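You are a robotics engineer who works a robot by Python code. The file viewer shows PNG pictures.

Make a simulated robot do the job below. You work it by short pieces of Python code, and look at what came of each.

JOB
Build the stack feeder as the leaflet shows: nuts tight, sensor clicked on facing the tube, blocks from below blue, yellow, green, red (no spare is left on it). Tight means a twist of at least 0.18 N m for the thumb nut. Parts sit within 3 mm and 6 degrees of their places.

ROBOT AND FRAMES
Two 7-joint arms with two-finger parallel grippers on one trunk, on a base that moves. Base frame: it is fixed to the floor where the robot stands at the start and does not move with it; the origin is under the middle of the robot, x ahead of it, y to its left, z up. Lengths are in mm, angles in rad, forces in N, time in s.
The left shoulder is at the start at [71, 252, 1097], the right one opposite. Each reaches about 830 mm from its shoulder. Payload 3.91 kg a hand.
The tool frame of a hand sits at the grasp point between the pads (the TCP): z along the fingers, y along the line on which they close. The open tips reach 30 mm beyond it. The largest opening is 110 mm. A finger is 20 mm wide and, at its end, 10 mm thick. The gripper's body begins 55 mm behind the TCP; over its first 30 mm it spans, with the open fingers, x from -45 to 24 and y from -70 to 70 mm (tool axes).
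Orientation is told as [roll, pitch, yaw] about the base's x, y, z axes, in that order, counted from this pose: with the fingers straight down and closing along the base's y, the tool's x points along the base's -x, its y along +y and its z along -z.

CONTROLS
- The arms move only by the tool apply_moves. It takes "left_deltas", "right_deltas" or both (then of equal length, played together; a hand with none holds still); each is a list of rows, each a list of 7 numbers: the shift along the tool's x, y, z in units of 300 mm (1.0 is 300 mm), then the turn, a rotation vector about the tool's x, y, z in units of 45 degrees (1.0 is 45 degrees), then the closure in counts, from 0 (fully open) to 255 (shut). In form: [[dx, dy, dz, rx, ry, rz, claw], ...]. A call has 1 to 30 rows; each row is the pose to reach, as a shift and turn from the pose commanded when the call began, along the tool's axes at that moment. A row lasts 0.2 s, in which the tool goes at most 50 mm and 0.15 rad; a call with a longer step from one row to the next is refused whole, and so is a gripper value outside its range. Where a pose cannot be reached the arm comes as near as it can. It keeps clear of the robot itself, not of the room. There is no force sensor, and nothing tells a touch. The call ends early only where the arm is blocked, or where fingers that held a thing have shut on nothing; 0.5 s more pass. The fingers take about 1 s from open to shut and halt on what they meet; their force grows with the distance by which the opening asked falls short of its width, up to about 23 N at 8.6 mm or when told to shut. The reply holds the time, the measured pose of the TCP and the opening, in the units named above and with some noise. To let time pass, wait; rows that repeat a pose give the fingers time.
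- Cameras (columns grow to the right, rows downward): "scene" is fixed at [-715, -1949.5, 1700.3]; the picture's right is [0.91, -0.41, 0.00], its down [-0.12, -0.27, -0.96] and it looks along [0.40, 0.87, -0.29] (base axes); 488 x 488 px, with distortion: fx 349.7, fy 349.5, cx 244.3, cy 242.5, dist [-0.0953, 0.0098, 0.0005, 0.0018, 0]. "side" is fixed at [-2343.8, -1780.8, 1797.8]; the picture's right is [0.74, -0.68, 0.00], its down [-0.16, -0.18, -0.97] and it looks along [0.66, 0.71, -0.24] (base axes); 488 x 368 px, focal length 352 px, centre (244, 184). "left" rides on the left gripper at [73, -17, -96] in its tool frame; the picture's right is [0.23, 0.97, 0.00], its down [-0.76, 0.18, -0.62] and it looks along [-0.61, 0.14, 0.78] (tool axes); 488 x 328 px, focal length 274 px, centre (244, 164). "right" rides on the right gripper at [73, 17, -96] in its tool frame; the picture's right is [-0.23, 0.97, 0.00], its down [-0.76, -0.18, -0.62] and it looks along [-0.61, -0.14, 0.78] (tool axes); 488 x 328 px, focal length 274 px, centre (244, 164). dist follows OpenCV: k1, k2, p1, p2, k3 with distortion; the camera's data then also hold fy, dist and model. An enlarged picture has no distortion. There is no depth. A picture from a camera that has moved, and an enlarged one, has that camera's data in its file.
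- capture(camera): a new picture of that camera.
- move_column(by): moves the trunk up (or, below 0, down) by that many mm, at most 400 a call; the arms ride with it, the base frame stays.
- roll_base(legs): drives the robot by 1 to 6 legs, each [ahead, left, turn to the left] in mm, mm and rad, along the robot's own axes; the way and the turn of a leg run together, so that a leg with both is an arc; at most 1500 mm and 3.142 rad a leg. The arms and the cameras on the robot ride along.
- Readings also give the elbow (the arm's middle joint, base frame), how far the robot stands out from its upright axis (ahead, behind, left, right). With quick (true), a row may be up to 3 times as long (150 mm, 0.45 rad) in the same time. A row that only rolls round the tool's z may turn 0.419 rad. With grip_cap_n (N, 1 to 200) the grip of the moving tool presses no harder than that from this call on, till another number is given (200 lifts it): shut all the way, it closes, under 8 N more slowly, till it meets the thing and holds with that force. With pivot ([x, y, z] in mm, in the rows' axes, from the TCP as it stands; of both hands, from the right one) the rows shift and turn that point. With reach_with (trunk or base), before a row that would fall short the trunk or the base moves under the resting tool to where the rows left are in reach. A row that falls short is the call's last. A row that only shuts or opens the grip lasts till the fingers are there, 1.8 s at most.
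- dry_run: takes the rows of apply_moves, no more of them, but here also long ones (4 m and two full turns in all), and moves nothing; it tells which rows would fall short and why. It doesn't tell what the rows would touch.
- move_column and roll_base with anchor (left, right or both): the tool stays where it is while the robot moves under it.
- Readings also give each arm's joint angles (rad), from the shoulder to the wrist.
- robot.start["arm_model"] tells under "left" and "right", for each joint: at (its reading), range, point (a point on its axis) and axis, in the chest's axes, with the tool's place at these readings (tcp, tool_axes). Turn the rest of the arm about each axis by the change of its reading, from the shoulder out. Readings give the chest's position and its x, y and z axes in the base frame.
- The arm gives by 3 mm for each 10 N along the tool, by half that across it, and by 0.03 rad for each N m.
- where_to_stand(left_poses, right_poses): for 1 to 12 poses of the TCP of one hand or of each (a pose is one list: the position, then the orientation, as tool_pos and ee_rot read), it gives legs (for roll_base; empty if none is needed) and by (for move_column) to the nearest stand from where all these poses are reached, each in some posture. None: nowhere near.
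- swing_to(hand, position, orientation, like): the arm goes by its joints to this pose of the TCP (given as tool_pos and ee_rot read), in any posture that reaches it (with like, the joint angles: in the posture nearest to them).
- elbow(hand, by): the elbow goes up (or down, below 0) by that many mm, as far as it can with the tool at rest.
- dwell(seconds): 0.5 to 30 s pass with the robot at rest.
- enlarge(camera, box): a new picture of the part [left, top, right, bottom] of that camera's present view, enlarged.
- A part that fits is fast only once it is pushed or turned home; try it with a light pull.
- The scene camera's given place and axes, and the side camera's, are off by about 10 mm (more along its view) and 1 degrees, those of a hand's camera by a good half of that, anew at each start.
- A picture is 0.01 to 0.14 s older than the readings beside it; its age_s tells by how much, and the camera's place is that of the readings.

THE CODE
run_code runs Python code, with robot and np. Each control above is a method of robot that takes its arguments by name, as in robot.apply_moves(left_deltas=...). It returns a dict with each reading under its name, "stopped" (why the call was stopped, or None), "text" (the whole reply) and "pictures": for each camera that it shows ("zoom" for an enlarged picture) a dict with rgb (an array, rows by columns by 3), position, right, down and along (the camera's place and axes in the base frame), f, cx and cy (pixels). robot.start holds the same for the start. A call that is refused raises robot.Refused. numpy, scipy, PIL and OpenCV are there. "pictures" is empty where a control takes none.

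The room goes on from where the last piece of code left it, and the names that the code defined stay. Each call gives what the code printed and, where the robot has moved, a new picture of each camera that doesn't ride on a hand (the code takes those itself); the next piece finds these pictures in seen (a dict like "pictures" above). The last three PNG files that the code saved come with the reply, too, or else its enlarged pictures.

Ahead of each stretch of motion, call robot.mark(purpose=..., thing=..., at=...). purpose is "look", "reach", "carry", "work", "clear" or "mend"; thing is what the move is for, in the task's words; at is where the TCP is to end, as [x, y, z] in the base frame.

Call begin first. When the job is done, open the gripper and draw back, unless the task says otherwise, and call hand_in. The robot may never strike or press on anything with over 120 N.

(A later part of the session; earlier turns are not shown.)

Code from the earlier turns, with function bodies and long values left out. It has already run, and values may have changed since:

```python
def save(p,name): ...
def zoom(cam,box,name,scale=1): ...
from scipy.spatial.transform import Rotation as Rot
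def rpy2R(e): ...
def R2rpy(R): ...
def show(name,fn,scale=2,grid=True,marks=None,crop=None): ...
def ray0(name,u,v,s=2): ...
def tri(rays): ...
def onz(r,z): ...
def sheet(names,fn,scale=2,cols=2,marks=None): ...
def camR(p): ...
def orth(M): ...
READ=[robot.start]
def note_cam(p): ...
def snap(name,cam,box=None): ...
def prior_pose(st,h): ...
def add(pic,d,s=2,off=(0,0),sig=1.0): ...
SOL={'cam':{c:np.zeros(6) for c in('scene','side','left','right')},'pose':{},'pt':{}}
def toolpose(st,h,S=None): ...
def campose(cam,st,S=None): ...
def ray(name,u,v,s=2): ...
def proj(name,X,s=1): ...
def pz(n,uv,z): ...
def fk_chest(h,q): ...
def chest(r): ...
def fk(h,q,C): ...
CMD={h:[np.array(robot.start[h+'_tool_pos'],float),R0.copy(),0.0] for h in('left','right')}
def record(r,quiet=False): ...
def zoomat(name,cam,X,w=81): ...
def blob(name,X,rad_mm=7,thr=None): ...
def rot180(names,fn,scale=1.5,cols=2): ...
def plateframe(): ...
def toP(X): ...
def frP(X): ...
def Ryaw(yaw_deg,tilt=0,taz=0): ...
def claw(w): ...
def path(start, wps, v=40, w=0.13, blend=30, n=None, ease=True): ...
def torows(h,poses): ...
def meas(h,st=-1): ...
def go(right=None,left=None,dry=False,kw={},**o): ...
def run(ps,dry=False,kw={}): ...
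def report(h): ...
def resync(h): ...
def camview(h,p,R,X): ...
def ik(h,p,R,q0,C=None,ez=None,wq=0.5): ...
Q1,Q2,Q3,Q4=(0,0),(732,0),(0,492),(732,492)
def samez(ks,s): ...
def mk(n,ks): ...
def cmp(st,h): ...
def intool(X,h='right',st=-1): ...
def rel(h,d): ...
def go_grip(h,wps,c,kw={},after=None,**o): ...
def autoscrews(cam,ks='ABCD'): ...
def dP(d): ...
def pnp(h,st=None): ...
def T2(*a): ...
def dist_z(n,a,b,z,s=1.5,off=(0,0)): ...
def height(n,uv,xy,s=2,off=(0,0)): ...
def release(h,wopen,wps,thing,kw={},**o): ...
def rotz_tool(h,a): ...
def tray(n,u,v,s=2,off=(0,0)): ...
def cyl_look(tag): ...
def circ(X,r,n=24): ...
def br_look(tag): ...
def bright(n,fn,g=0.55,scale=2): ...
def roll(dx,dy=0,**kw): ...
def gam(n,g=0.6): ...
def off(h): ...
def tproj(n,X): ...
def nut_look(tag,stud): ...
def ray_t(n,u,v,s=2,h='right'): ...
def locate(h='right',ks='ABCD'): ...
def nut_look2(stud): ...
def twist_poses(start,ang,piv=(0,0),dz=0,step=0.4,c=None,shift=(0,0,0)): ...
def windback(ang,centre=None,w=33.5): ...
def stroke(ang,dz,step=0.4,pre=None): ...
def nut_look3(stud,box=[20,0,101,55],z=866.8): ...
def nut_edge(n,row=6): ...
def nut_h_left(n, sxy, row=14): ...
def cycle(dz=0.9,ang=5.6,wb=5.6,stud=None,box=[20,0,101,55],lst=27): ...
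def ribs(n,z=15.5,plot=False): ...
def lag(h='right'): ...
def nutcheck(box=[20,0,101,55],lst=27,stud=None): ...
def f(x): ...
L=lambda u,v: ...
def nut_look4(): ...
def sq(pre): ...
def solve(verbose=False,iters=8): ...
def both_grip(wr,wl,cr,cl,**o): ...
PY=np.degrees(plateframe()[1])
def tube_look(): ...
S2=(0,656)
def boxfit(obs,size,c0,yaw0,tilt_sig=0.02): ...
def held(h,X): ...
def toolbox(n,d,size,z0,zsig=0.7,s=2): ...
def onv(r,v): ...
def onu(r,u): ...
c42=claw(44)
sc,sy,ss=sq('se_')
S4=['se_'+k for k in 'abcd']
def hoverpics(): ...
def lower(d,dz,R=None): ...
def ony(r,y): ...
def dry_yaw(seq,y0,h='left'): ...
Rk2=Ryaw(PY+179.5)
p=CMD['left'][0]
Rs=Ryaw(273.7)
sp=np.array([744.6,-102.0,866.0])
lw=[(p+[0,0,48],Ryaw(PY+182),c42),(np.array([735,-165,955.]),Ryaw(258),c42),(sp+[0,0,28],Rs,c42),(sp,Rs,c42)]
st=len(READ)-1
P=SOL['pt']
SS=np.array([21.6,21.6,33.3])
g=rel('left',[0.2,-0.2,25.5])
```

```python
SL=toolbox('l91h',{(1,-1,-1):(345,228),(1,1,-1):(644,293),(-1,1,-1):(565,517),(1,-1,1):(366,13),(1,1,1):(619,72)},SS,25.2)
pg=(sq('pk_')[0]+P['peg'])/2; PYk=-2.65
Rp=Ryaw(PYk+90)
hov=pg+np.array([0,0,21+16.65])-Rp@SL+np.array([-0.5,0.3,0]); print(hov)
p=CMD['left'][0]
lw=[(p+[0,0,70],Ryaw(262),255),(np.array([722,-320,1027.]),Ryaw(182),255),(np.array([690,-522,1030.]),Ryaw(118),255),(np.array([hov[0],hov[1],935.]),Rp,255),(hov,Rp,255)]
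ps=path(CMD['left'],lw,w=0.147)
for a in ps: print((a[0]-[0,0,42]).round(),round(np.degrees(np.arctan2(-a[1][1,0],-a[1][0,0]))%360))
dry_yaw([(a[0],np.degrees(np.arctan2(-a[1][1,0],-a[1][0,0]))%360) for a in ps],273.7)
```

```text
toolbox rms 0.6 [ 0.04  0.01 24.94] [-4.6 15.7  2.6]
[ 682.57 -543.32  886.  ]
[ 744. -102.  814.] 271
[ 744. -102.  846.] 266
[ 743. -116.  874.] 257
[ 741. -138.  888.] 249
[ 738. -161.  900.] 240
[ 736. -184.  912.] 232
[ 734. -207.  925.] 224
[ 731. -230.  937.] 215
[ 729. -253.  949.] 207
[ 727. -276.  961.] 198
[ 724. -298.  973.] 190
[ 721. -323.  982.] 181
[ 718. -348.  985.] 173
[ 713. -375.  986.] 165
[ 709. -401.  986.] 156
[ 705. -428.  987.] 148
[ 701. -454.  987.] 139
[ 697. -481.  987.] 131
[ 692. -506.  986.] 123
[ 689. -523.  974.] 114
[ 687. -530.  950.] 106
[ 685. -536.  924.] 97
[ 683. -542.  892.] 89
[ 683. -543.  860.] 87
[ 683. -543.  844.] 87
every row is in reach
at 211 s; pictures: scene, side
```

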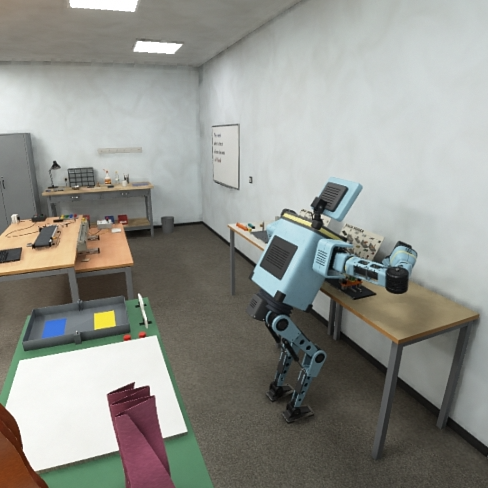

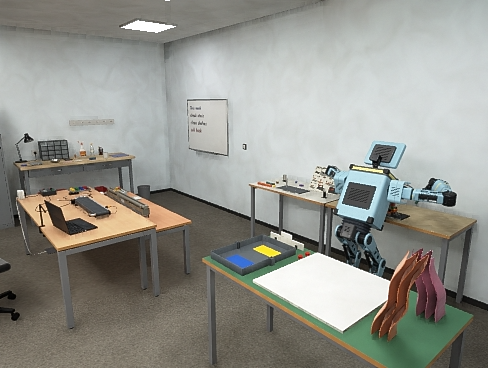

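```python
def torows(h,poses):
    p0,Rc,_=CMD[h]; out=[]; last=np.zeros(3)
    for p,R,c in poses:
        rv=Rot.from_matrix(Rc.T@R).as_rotvec(); a=np.linalg.norm(rv)
        if a>1e-6:
            alt=rv*(a-2*np.pi)/a
            if np.linalg.norm(alt-last)<np.linalg.norm(rv-last): rv=alt
        last=rv
        out.append([*map(float,Rc.T@(p-p0)/300),*map(float,rv/(np.pi/4)),float(np.clip(c,0,255))])
    return out
robot.mark(purpose='carry',thing='sensor',at=(hov-[0,0,32]).tolist())
run({'left':ps})
st=len(READ)-1
locate('right','CD'); locate('left','ABCD')
K4=['pk_'+k for k in 'abcd']
snap('l92','left'); snap('r92','right'); sheet(['l92','r92'],'b.png',1.5)
zoomat('l92p','left',pg+[0,0,20],110); zoomat('r92p','right',pg+[0,0,18],81)
sheet([gam('l92p',0.7),gam('r92p',0.7)],'a.png',2,1,marks={n+'_g':mk(n,K4) for n in ['l92p','r92p']})
print([(np.array(mk(n,K4))*2).round().tolist() for n in ['l92p','r92p']])
print(toP(held('left',SL+[0,0,16.65]))-toP(pg))
zoomat('s92','scene',pg+[0,0,60],81); show('s92','c.png',2)
```

```text
st 92 rows 25 t 216.4 stopped: None chest [380.1, -385.1, 1109.2]
["left joints allow a turn about the tool's z of: [3.142, -2.793]"]
  left cmd [ 682.57 -543.32  886.  ] grip 21.3 q [2.112, -0.241, -1.646, 1.532, -1.553, 1.494, 0.148] elb [711.5, -242.3, 1101.8]
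   meas-cmd [ 1.6 -1.1  1.6] [ 1.9 -3.1  1.5] | [-0.2  0.4  3. ] [ 3.5 -5.3  0.5] | [ 1.2 -2.2  3.5] [ 1.4 -4.6 -0.7] |
right [('C', True, 1.03, array([ 0.8, -4.8])), ('D', True, 1.06, array([-0.2, -4.7]))]
pnp right 2 rms 0.11 [ 0.17  0.47  0.49  0.29 -0.18  0.06]
92 right vision [ 711.2  -680.08  985.49] others-vision [ 1.4 -0.8 -0.1] [-1.3 -0.8  0.9] | [-1.7 -0.1 -0.9] [ 0.8  1.2 -1. ] | [ 0.6 -1.1  1.2] [-2.7 -0.2 -2.2] | [ 0.8  0.1 -0.5] [ 3.4  3.3 -5.3] |
left [('C', True, 0.98, array([-8.8,  3. ])), ('D', True, 1.04, array([-9.7,  6.4]))]
pnp left 2 rms 0.26 [-0.83 -0.6  -0.18 -0.07  0.43 -0.98]
92 left vision [ 682.45 -544.28  888.12] others-vision [ 1.7 -0.1 -0.5] [-0.7  0.7  1.5] | [-0.1  1.3  0.9] [ 0.9 -1.5  0.5] | [ 1.3 -1.3  1.4] [-1.2 -0.9 -0.7] | [ 0.1  1.  -2.1] [-2.6  3.7  0. ] |
[[[556.0, 160.0], [531.0, 253.0], [430.0, 231.0], [453.0, 137.0]], [[500.0, 133.0], [506.0, 187.0], [423.0, 205.0], [415.0, 151.0]]]
[-0.44 -0.57 23.12]
at 216 s; pictures: scene, side, b.png, a.png, c.png
```

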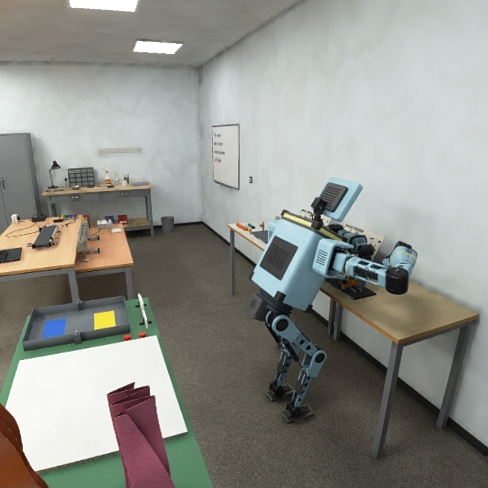

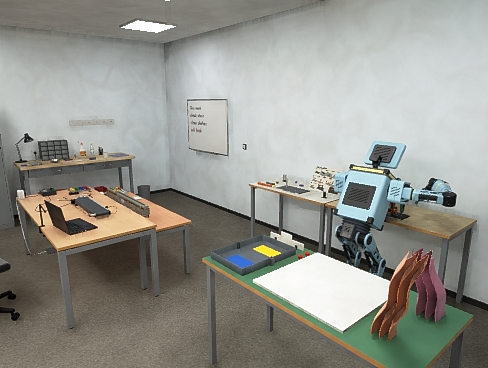

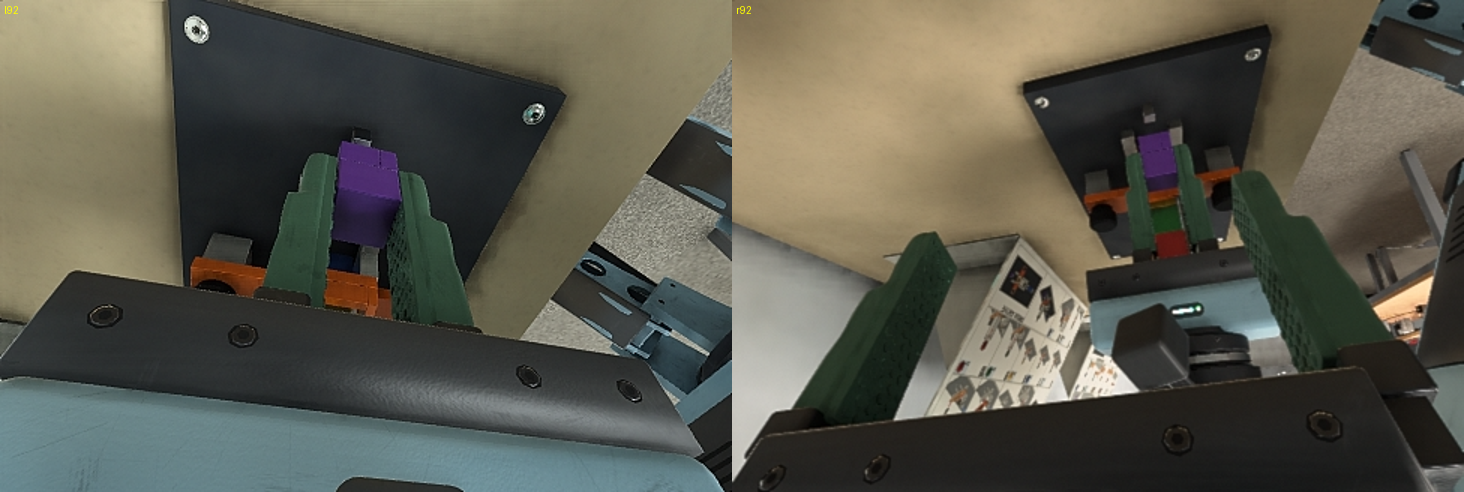

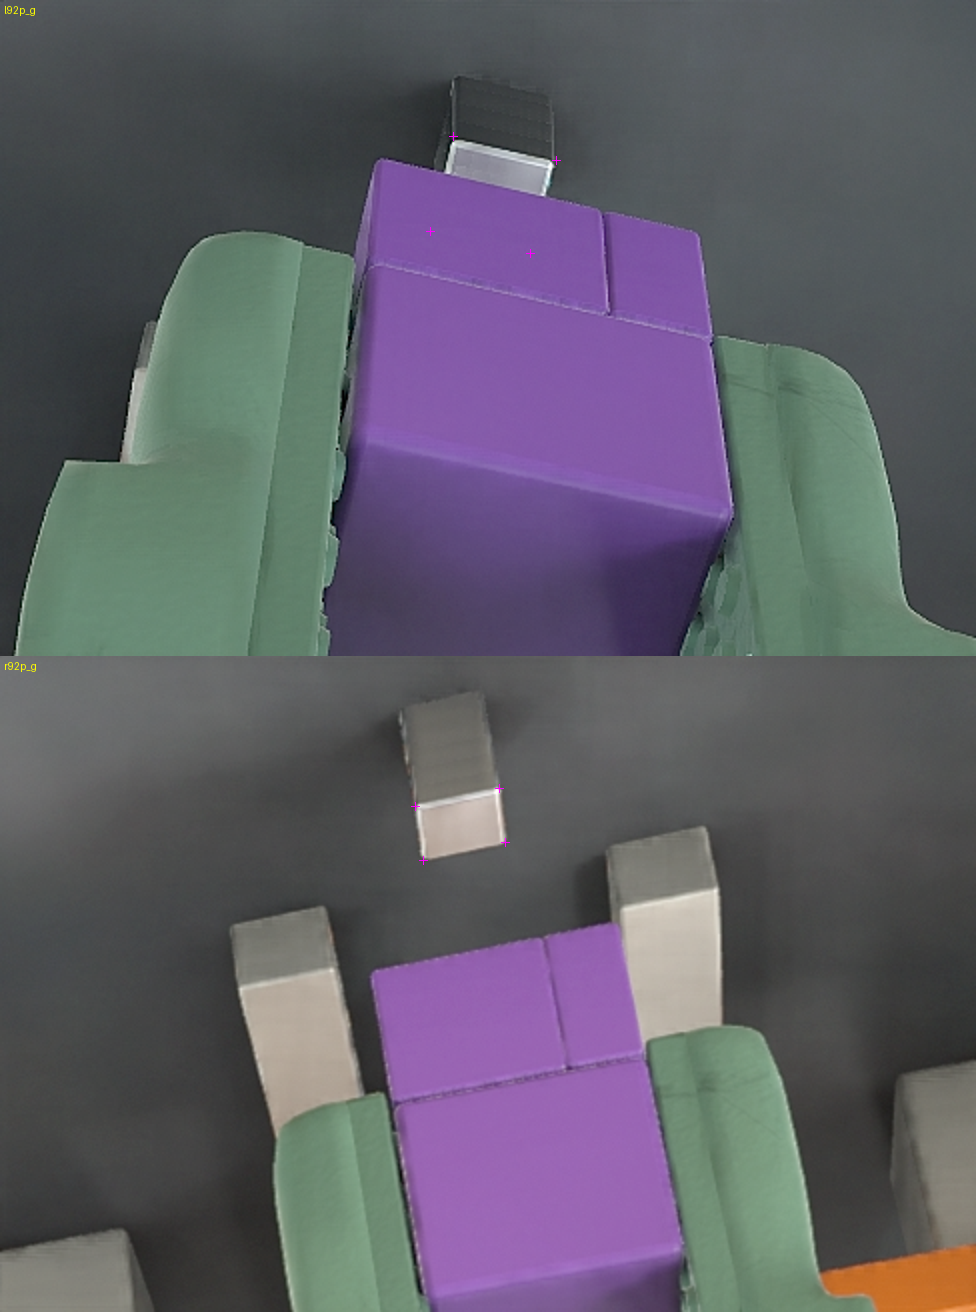

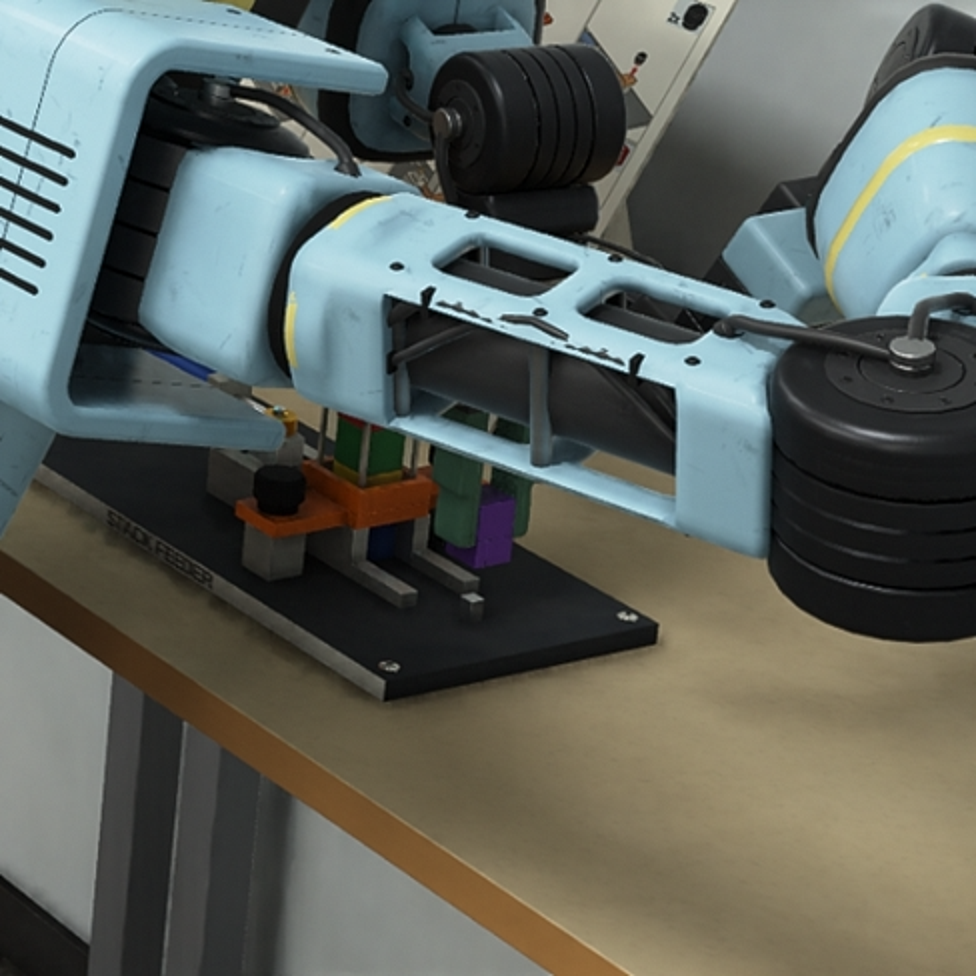

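```python
add('l92p',{'pk_a':(555,161),'pk_d':(451,138)},2,Q1,0.6)
add('r92p',{'pk_a':(499,789),'pk_b':(505,842),'pk_c':(423,860),'pk_d':(415,806)},2,S2,0.6)
pnp('left'); pnp('right')
pgc=sq('pk_')[0]
ob=[('l92p',2,np.array(Q1),{(1,-1,-1):(377,157),(-1,-1,-1):(699,232),(1,-1,1):(351,431),(-1,-1,1):(733,513)}),
    ('r92p',2,np.array(S2),{(1,-1,-1):(371,971),(-1,-1,-1):(618,922),(1,-1,1):(424,1296),(-1,-1,1):(683,1246)})]
for s_ in ([21.6,21.6,33.3],[21.8,21.8,33.6]):
    c,rv=boxfit(ob,np.array(s_),pg+[0,0,40],PYk,tilt_sig=0.05)
    print(toP(c)-toP(pgc), 'bottom',toP(c+Rot.from_rotvec(rv).apply([0,0,-s_[2]/2]))-toP(pgc), intool(c,'left'))
for k in ob[0][3]:
    X,e=T2(('l92p',ob[0][3][k],2,Q1),('r92p',ob[1][3][k],2,S2)); print(k,toP(X)-toP(pgc),e,intool(X,'left'))
print(toP(held('left',SL+[0,0,16.65]))-toP(pgc))
for y in (-490,-470,-450): print(ony(ray('s92',385,161),y))
zoomat('s92p','scene',pg+[0,0,15],30); show('s92p','a.png',2,marks=mk('s92p',K4))
```

```text
pnp left 4 rms 0.54 [-0.95 -0.65 -0.25 -0.07 -0.05 -0.93]
pnp right 6 rms 0.2 [ 0.13  0.44  0.55  0.37 -0.24  0.1 ]
boxfit rms 0.83 rot [-18.3  -0.7  -8.4]
[-0.61 -0.56 39.43] bottom [-0.59 -0.87 22.79] [ 0.03 -0.02 25.22]
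boxfit rms 0.45 rot [-12.4  -0.6  -9. ]
[-0.61 -0.4  39.4 ] bottom [-0.59 -0.61 22.6 ] [-0.14 -0.01 25.26]
(1, -1, -1) [ 10.27 -11.67  22.82] [0.0, 0.0] [ 11.17 -10.84  41.85]
(-1, -1, -1) [-11.66 -11.47  22.88] [0.0, 0.0] [10.99 11.09 41.7 ]
(1, -1, 1) [ 10.23 -11.19  56.34] [0.1, 0.1] [ 10.59 -10.93   8.33]
(-1, -1, 1) [-11.76 -10.74  56.  ] [0.0, 0.0] [10.17 11.05  8.58]
[-0.57 -0.53 23.07]
[ 648.78 -490.   1043.34]
[ 667.71 -470.   1034.27]
[ 686.64 -450.   1025.21]
at 216 s; pictures: a.png
```

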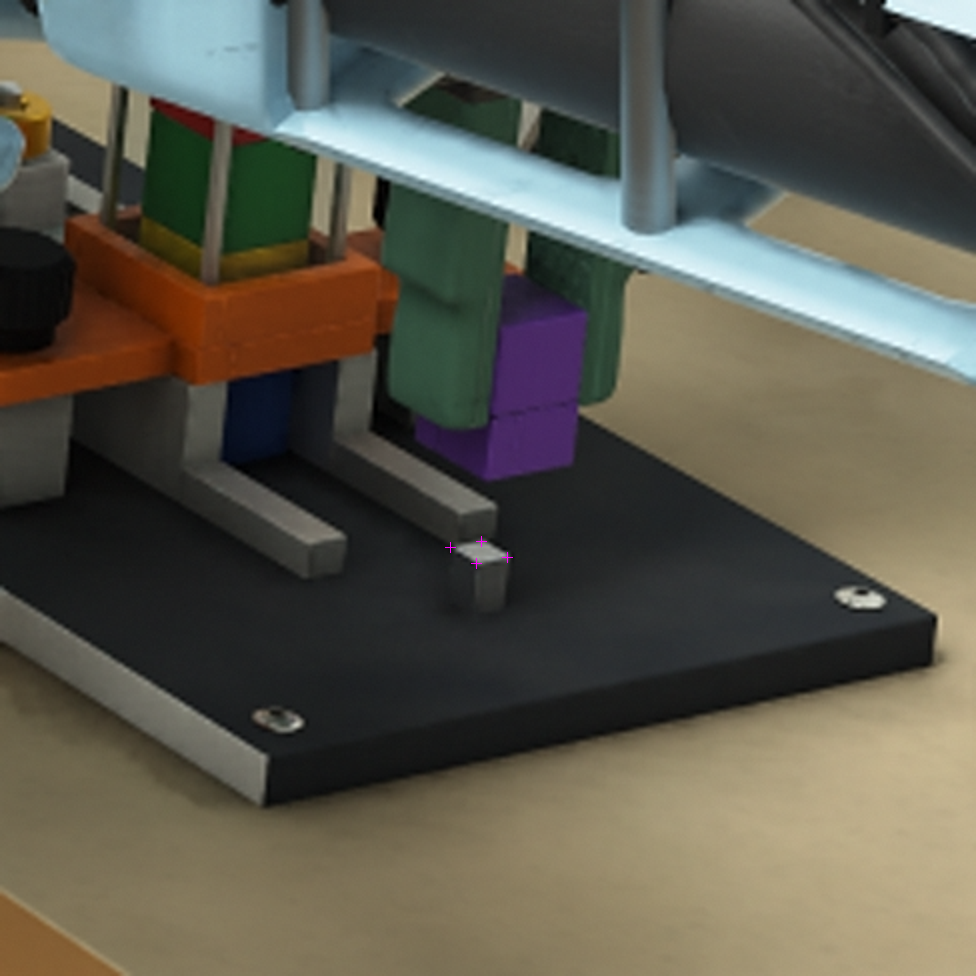

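```python
SS=np.array([21.85,21.85,33.5])
Rp=Ryaw(PYk+90.4); p=CMD['left'][0]
go(left=[(p+dP([0.6,0.6,-20.5]),Rp,255)],v=10)
def pegpics():
    st=len(READ)-1
    locate('right','CD'); locate('left','CD')
    a,b,c=f'l{st}p',f'r{st}p',f's{st}p'
    zoomat(a,'left',held('left',SL+[8,0,5]),110); zoomat(b,'right',pg+[0,-5,10],81); zoomat(c,'scene',pg+[0,0,5],20)
    sheet([gam(a,0.7),gam(b,0.7)],'a.png',2,1); show(gam(c,0.7),'b.png',1.5)
    print(toP(held('left',SL+[0,0,16.75]))-toP(pgc))
pegpics()
```

```text
st 93 rows 4 t 217.7 stopped: None chest [380.1, -385.1, 1109.2]
["left joints allow a turn about the tool's z of: [3.142, -2.793]"]
  left cmd [ 683.19 -542.75  865.5 ] grip 21.3 q [2.077, -0.239, -1.682, 1.527, -1.583, 1.464, 0.154] elb [712.0, -237.1, 1090.5]
   meas-cmd [1.5 0.1 0.9] [ 1.8 -4.1  2.5] | [2.1 0.1 1.1] [ 5.3 -4.8  3. ] | [ 1.6 -1.4  2. ] [ 1.  -2.   2.4] |
right [('C', True, 1.01, array([ 0.1, -5.5])), ('D', True, 1.07, array([-0.6, -5.4]))]
pnp right 2 rms 0.11 [ 0.11  0.48  0.64  0.33 -0.14  0.07]
93 right vision [ 711.15 -680.12  985.7 ] others-vision [ 1.5 -0.9 -0.2] [-1.4 -0.8  0.9] | [-1.7 -0.1 -1.1] [ 0.7  1.1 -1. ] | [ 0.7 -1.1  1. ] [-2.8 -0.2 -2.1] | [ 0.9  0.1 -0.7] [ 3.4  3.3 -5.3] |
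left [('C', True, 0.94, array([-9.5, -2.1])), ('D', True, 1.05, array([-8.3, -0.4]))]
pnp left 2 rms 0.12 [-0.8  -0.17  0.36 -0.04  0.29 -0.45]
93 left vision [ 684.21 -542.83  866.87] others-vision [ 0.5  0.1 -0.5] [-1.7  0.1  0.2] | [ 1.1  0.2 -0.3] [ 1.7 -0.6  0.7] | [ 0.6 -1.3  0.7] [-2.5  2.1  0.2] | [-1.   0.1 -1.4] [-3.5  4.1 -2.3] |
[1.23 1.09 1.8 ]
at 218 s; pictures: scene, side, a.png, b.png
```

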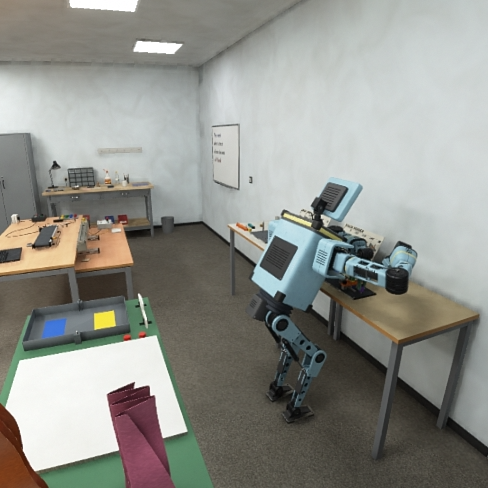

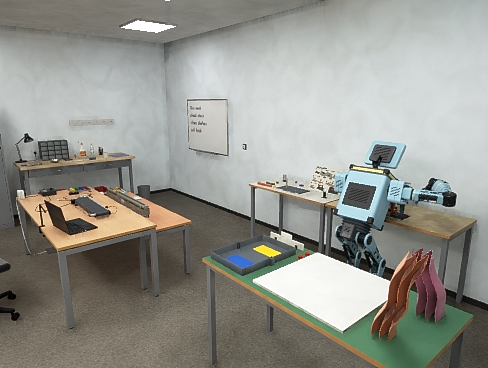

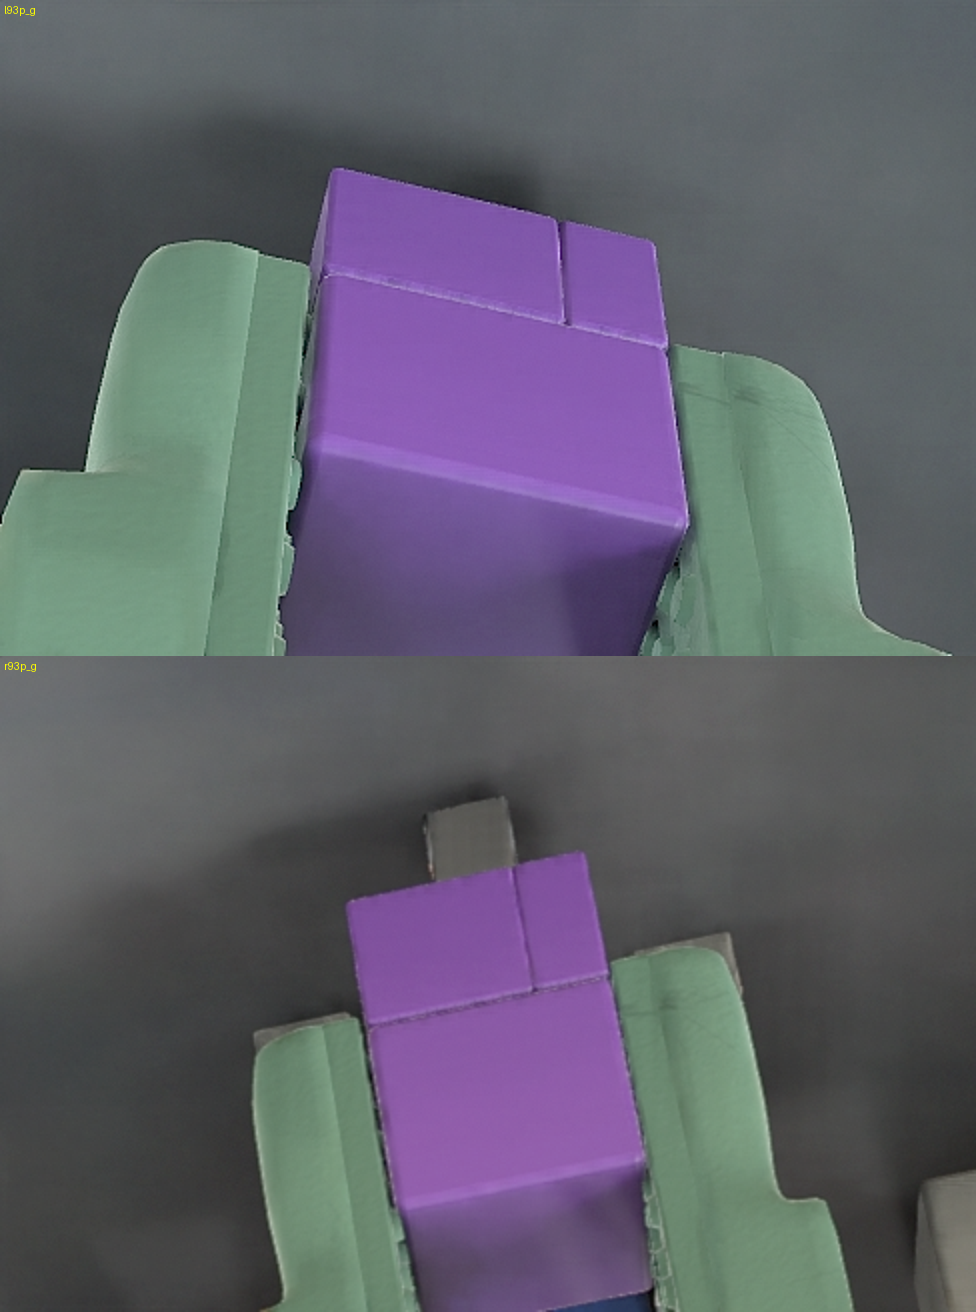

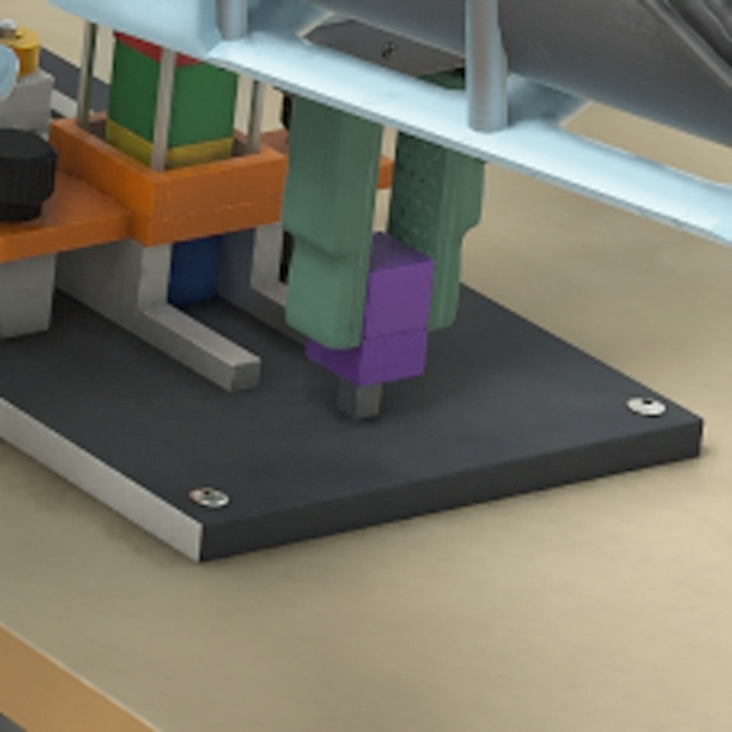

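```python
ob=[('l93p',2,np.array(Q1),{(1,-1,-1):(333,166),(-1,-1,-1):(654,241),(1,-1,1):(307,440),(-1,-1,1):(689,522)}),
    ('r93p',2,np.array(S2),{(1,-1,-1):(345,901),(-1,-1,-1):(583,851),(1,-1,1):(397,1209),(-1,-1,1):(645,1157)})]
c,rv=boxfit(ob,SS,pg+[0,0,20],PYk,tilt_sig=0.05)
print(toP(c)-toP(pgc), 'bottom',toP(c+Rot.from_rotvec(rv).apply([0,0,-SS[2]/2]))-toP(pgc), intool(c,'left'))
for k in ob[0][3]:
    X,e=T2(('l93p',ob[0][3][k],2,Q1),('r93p',ob[1][3][k],2,S2)); print(k,toP(X)-toP(pgc),e,intool(X,'left'))
print(proj('r93p',[P['pk_a']-[0,0,11.4],P['pk_d']-[0,0,11.4]],2)+S2)
zoomat('r93q','right',pg+[0,-5,0],50); show(gam('r93q',0.6),'a.png',2,marks=mk('r93q',[P['pk_a']-[0,0,z] for z in (4,11.4)]+[P['pk_d']-[0,0,z] for z in (4,11.4)]))
```

```text
boxfit rms 0.35 rot [-16.6  -3.3  -2.3]
[ 1.16  1.46 17.77] bottom [1.22 1.19 1.02] [-0.39  0.02 25.71]
(1, -1, -1) [12.17 -9.67  1.03] [0.1, 0.1] [ 10.89 -10.83  42.45]
(-1, -1, -1) [-9.77 -9.7   1.2 ] [0.0, 0.0] [10.75 11.11 42.2 ]
(1, -1, 1) [12.02 -9.33 34.92] [0.0, 0.0] [ 10.43 -10.82   8.57]
(-1, -1, 1) [-9.96 -9.03 34.48] [0.0, 0.0] [ 9.95 11.16  8.92]
[[505.   798.61]
 [422.13 816.58]]
at 218 s; pictures: a.png
```

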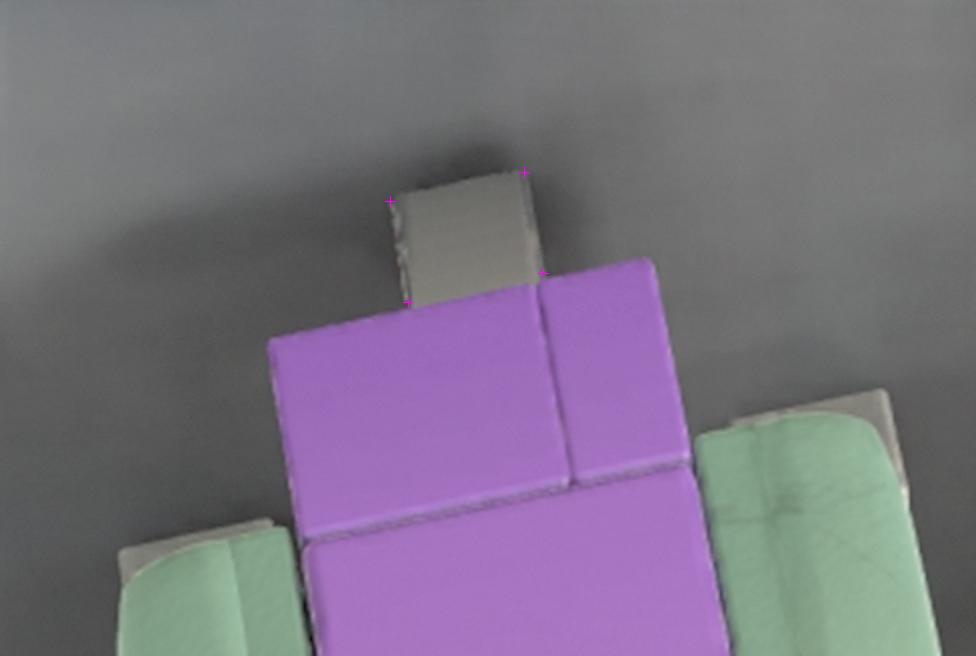

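```python
p=CMD['left'][0]
run({'left':[(p+dP([-1.2,-1.1,0]),Rp,255)]})
pegpics()
```

```text
st 94 rows 1 t 218.2 stopped: None chest [380.1, -385.1, 1109.2]
["left joints allow a turn about the tool's z of: [3.142, -2.793]"]
  left cmd [ 681.94 -543.8   865.5 ] grip 21.3 q [2.077, -0.243, -1.682, 1.527, -1.585, 1.464, 0.159] elb [711.2, -240.5, 1091.8]
   meas-cmd [ 1.5 -0.4  1.5] [ 1.8 -4.1  2.5] | [ 0.4 -0.3  1. ] [ 4.6 -4.8  4.6] | [ 1.6 -1.6  2.1] [ 0.5 -3.9  3.2] |
right [('C', True, 1.0, array([-0.1, -5.4])), ('D', True, 1.06, array([-0.5, -5.2]))]
pnp right 2 rms 0.1 [ 0.1   0.41  0.69  0.31 -0.1   0.05]
94 right vision [ 711.14 -680.19  985.7 ] others-vision [ 1.5 -0.8 -0.3] [-1.4 -0.9  0.9] | [-1.7 -0.  -1.1] [ 0.8  1.1 -1. ] | [ 0.7 -1.   1. ] [-2.8 -0.2 -2.1] | [ 0.9  0.2 -0.7] [ 3.4  3.3 -5.3] |
left [('C', True, 0.94, array([ 5.2, -1.1])), ('D', True, 1.05, array([ 0.9, -1.1]))]
pnp left 2 rms 0.15 [ 0.27  0.29 -0.4   0.07  0.1  -0.54]
94 left vision [ 683.12 -543.87  866.34] others-vision [ 0.3 -0.3  0.7] [-1.5  0.3 -0.5] | [-0.8 -0.2  0.1] [ 1.3 -0.5  1.6] | [ 0.4 -1.5  1.2] [-2.8  0.4  0.2] | [-1.2  0.1 -0.8] [-3.3  4.4 -3. ] |
[ 0.2  -0.    1.26]
at 218 s; pictures: scene, side, a.png, b.png
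```

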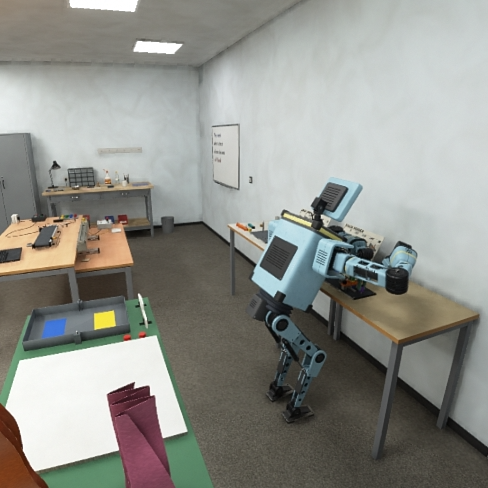

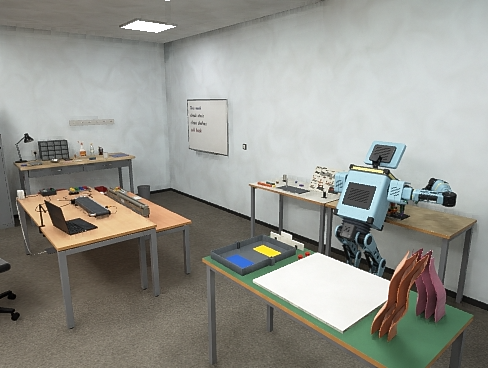

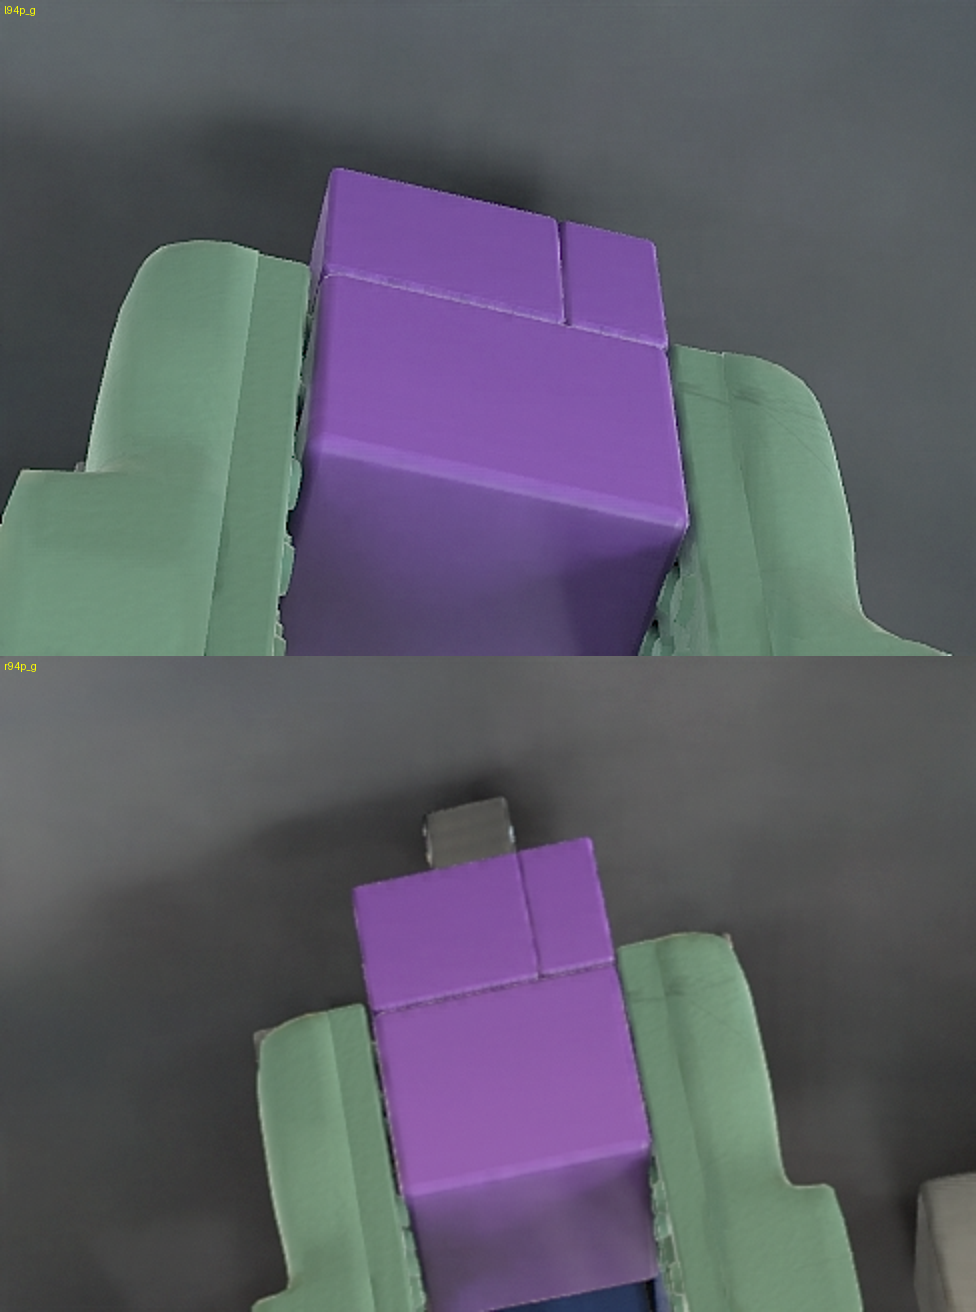

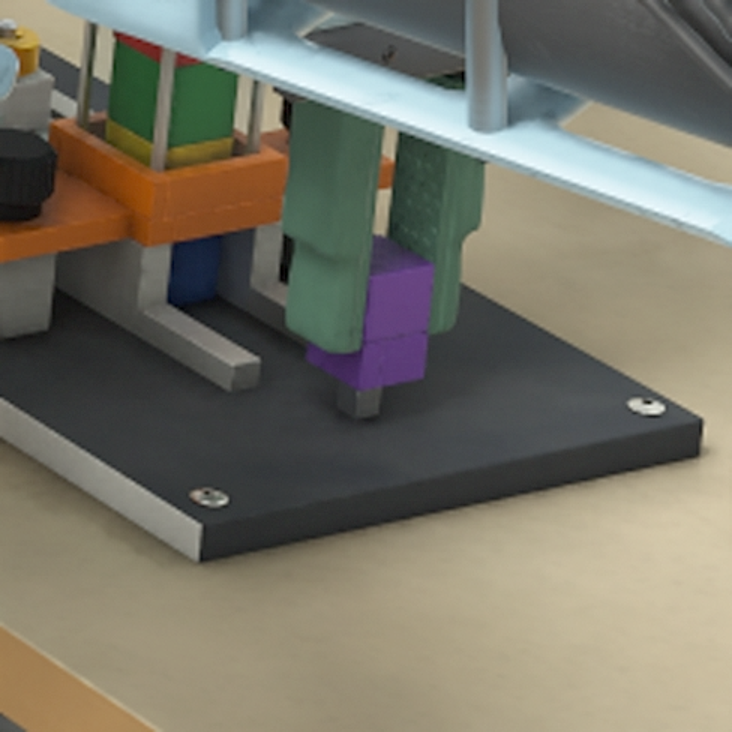

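```python
p=CMD['left'][0]; z94=p[2]
robot.mark(purpose='work',thing='sensor',at=(p-[0,0,12.5]).tolist())
run({'left':[(p+dP([-0.2,-0.05,-z]),Rp,255) for z in (1.5,3.5,6)]})
pegpics()
```

```text
st 95 rows 3 t 219.2 stopped: None chest [380.1, -385.1, 1109.2]
["left joints allow a turn about the tool's z of: [3.142, -2.793]"]
  left cmd [ 681.74 -543.84  859.5 ] grip 21.3 q [2.066, -0.243, -1.693, 1.524, -1.593, 1.456, 0.157] elb [710.6, -236.1, 1084.5]
   meas-cmd [ 1.2  0.2 -0.3] [ 1.8 -4.1  2.5] | [1.7 1.  0.8] [ 4.2 -4.3  3. ] | [ 1.9 -1.   1.3] [ 1.7 -2.1  3.1] |
right [('C', True, 1.02, array([-0.2, -5.5])), ('D', True, 1.06, array([-0.8, -5.4]))]
pnp right 2 rms 0.11 [ 0.07  0.47  0.66  0.33 -0.12  0.08]
95 right vision [ 711.16 -680.08  985.67] others-vision [ 1.5 -0.8 -0.3] [-1.4 -0.9  0.9] | [-1.7 -0.1 -1.1] [ 0.7  1.1 -1. ] | [ 0.7 -1.1  1.1] [-2.8 -0.2 -2.1] | [ 0.8  0.1 -0.7] [ 3.4  3.3 -5.3] |
left [('C', True, 0.92, array([-7.4,  3.6])), ('D', True, 1.04, array([-3.4,  6.8]))]
pnp left 2 rms 0.12 [-0.38 -0.62  0.2  -0.07  0.22 -0.46]
95 left vision [ 682.81 -543.84  859.97] others-vision [ 0.1  0.2 -0.8] [-1.1 -0.1  0.2] | [0.7 1.  0.4] [ 1.2 -0.3  0.7] | [ 0.8 -1.   0.8] [-1.2  1.8  0.8] | [-1.1  0.  -0.5] [-2.9  3.9 -2.3] |
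[-0.13 -0.01 -5.11]
at 219 s; pictures: scene, side, a.png, b.png
```

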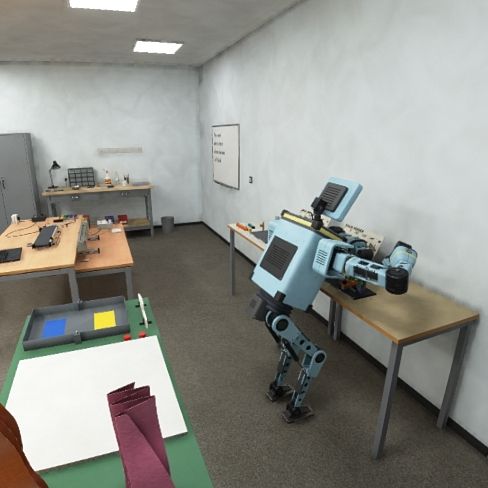

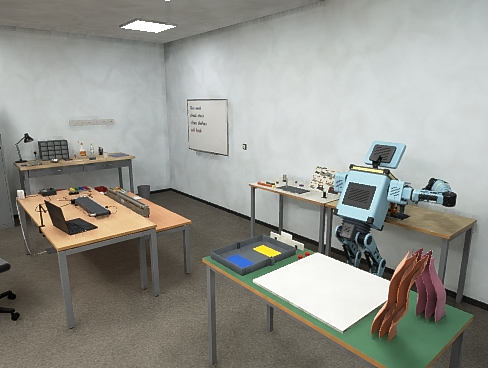

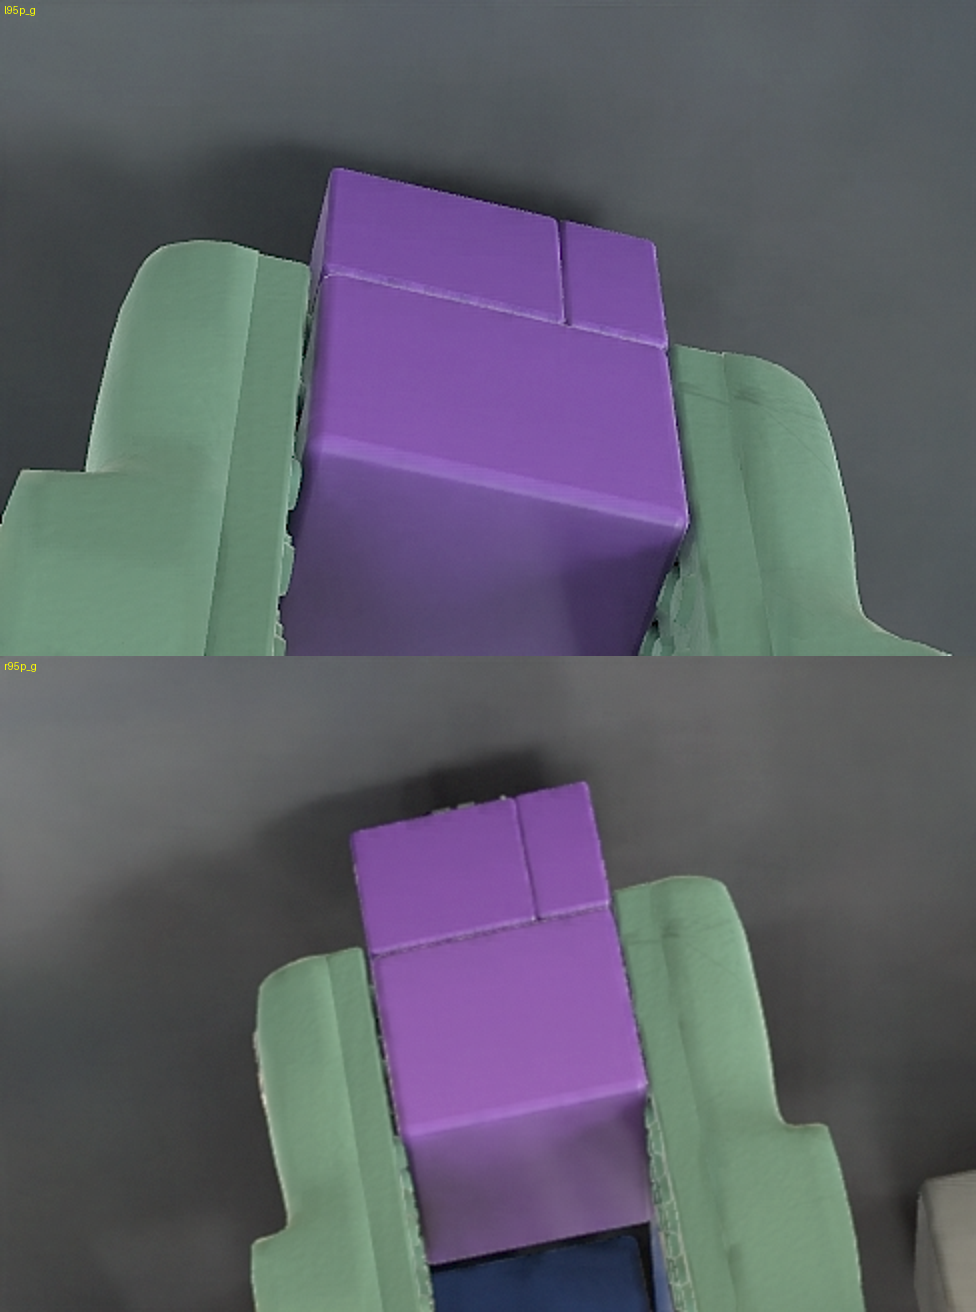

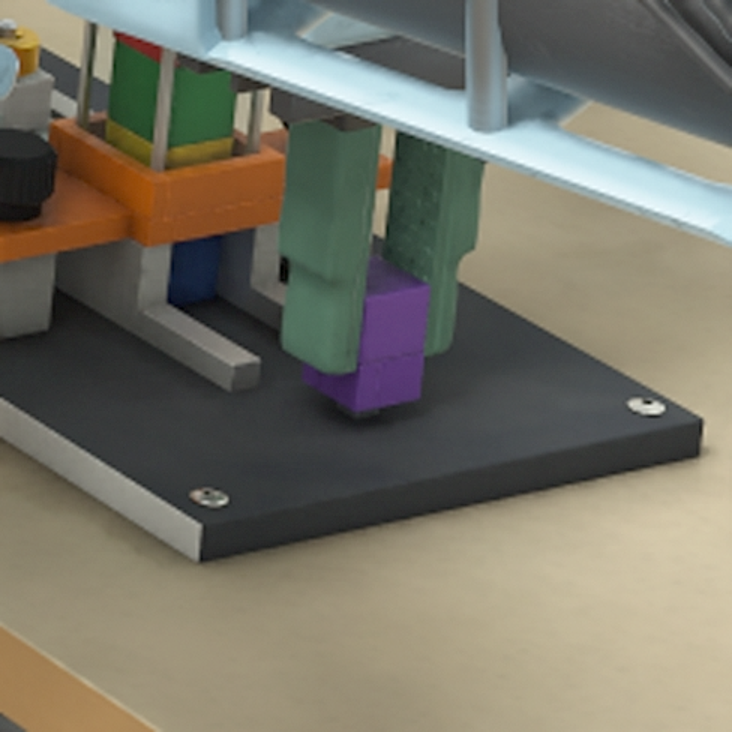

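```python
p=CMD['left'][0]; p95=p.copy()
run({'left':[(p+[0,0,-z],Rp,255) for z in (3,6,8.5,10.5,12.3)]})
pegpics()
```

```text
st 96 rows 5 t 220.4 stopped: None chest [379.6, -384.7, 1109.3]
["left joints allow a turn about the tool's z of: [3.142, -2.793]"]
  left cmd [ 681.74 -543.84  847.2 ] grip 21.3 q [2.056, -0.246, -1.703, 1.517, -1.6, 1.449, 0.154] elb [711.0, -240.9, 1081.9]
   meas-cmd [ 1.8 -0.2  5.5] [ 3.9 -2.1  4.5] | [2.9 0.5 6.7] [ 4.4 -2.2  3.8] | [ 1.7 -1.   7.7] [ 2.8 -1.4  2.9] |
right [('C', True, 1.01, array([ 2. , -2.5])), ('D', True, 1.06, array([ 1.6, -1.9]))]
pnp right 2 rms 0.07 [ 0.33  0.13  0.21  0.11 -0.02 -0.19]
96 right vision [ 710.81 -679.82  985.88] others-vision [-0.8 -0.3  1. ] [-1.  -0.   0.7] | [ 0.1  0.  -1.5] [ 0.8  0.1 -0.3] | [ 0.9 -0.7  1.4] [-1.4 -1.2 -2.9] | [ 1.2 -0.2 -0.9] [ 3.8  4.1 -5.6] |
left [('C', True, 0.94, array([-11.9,  -6.6])), ('D', True, 1.04, array([-10.2,  -4. ]))]
pnp left 2 rms 0.23 [-0.98  0.03  0.68 -0.02  0.46 -0.9 ]
96 left vision [ 683.07 -543.63  853.98] others-vision [ 0.4 -0.4 -1.3] [-0.2 -0.4  1.2] | [ 1.5  0.3 -0.1] [ 0.2 -0.5  0.6] | [ 0.4 -1.2  0.9] [-1.3  0.3 -0.3] | [-1.3 -0.2 -6.8] [-4.1  1.7 -3.3] |
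[  0.03   0.26 -11.1 ]
at 220 s; pictures: scene, side, a.png, b.png
```

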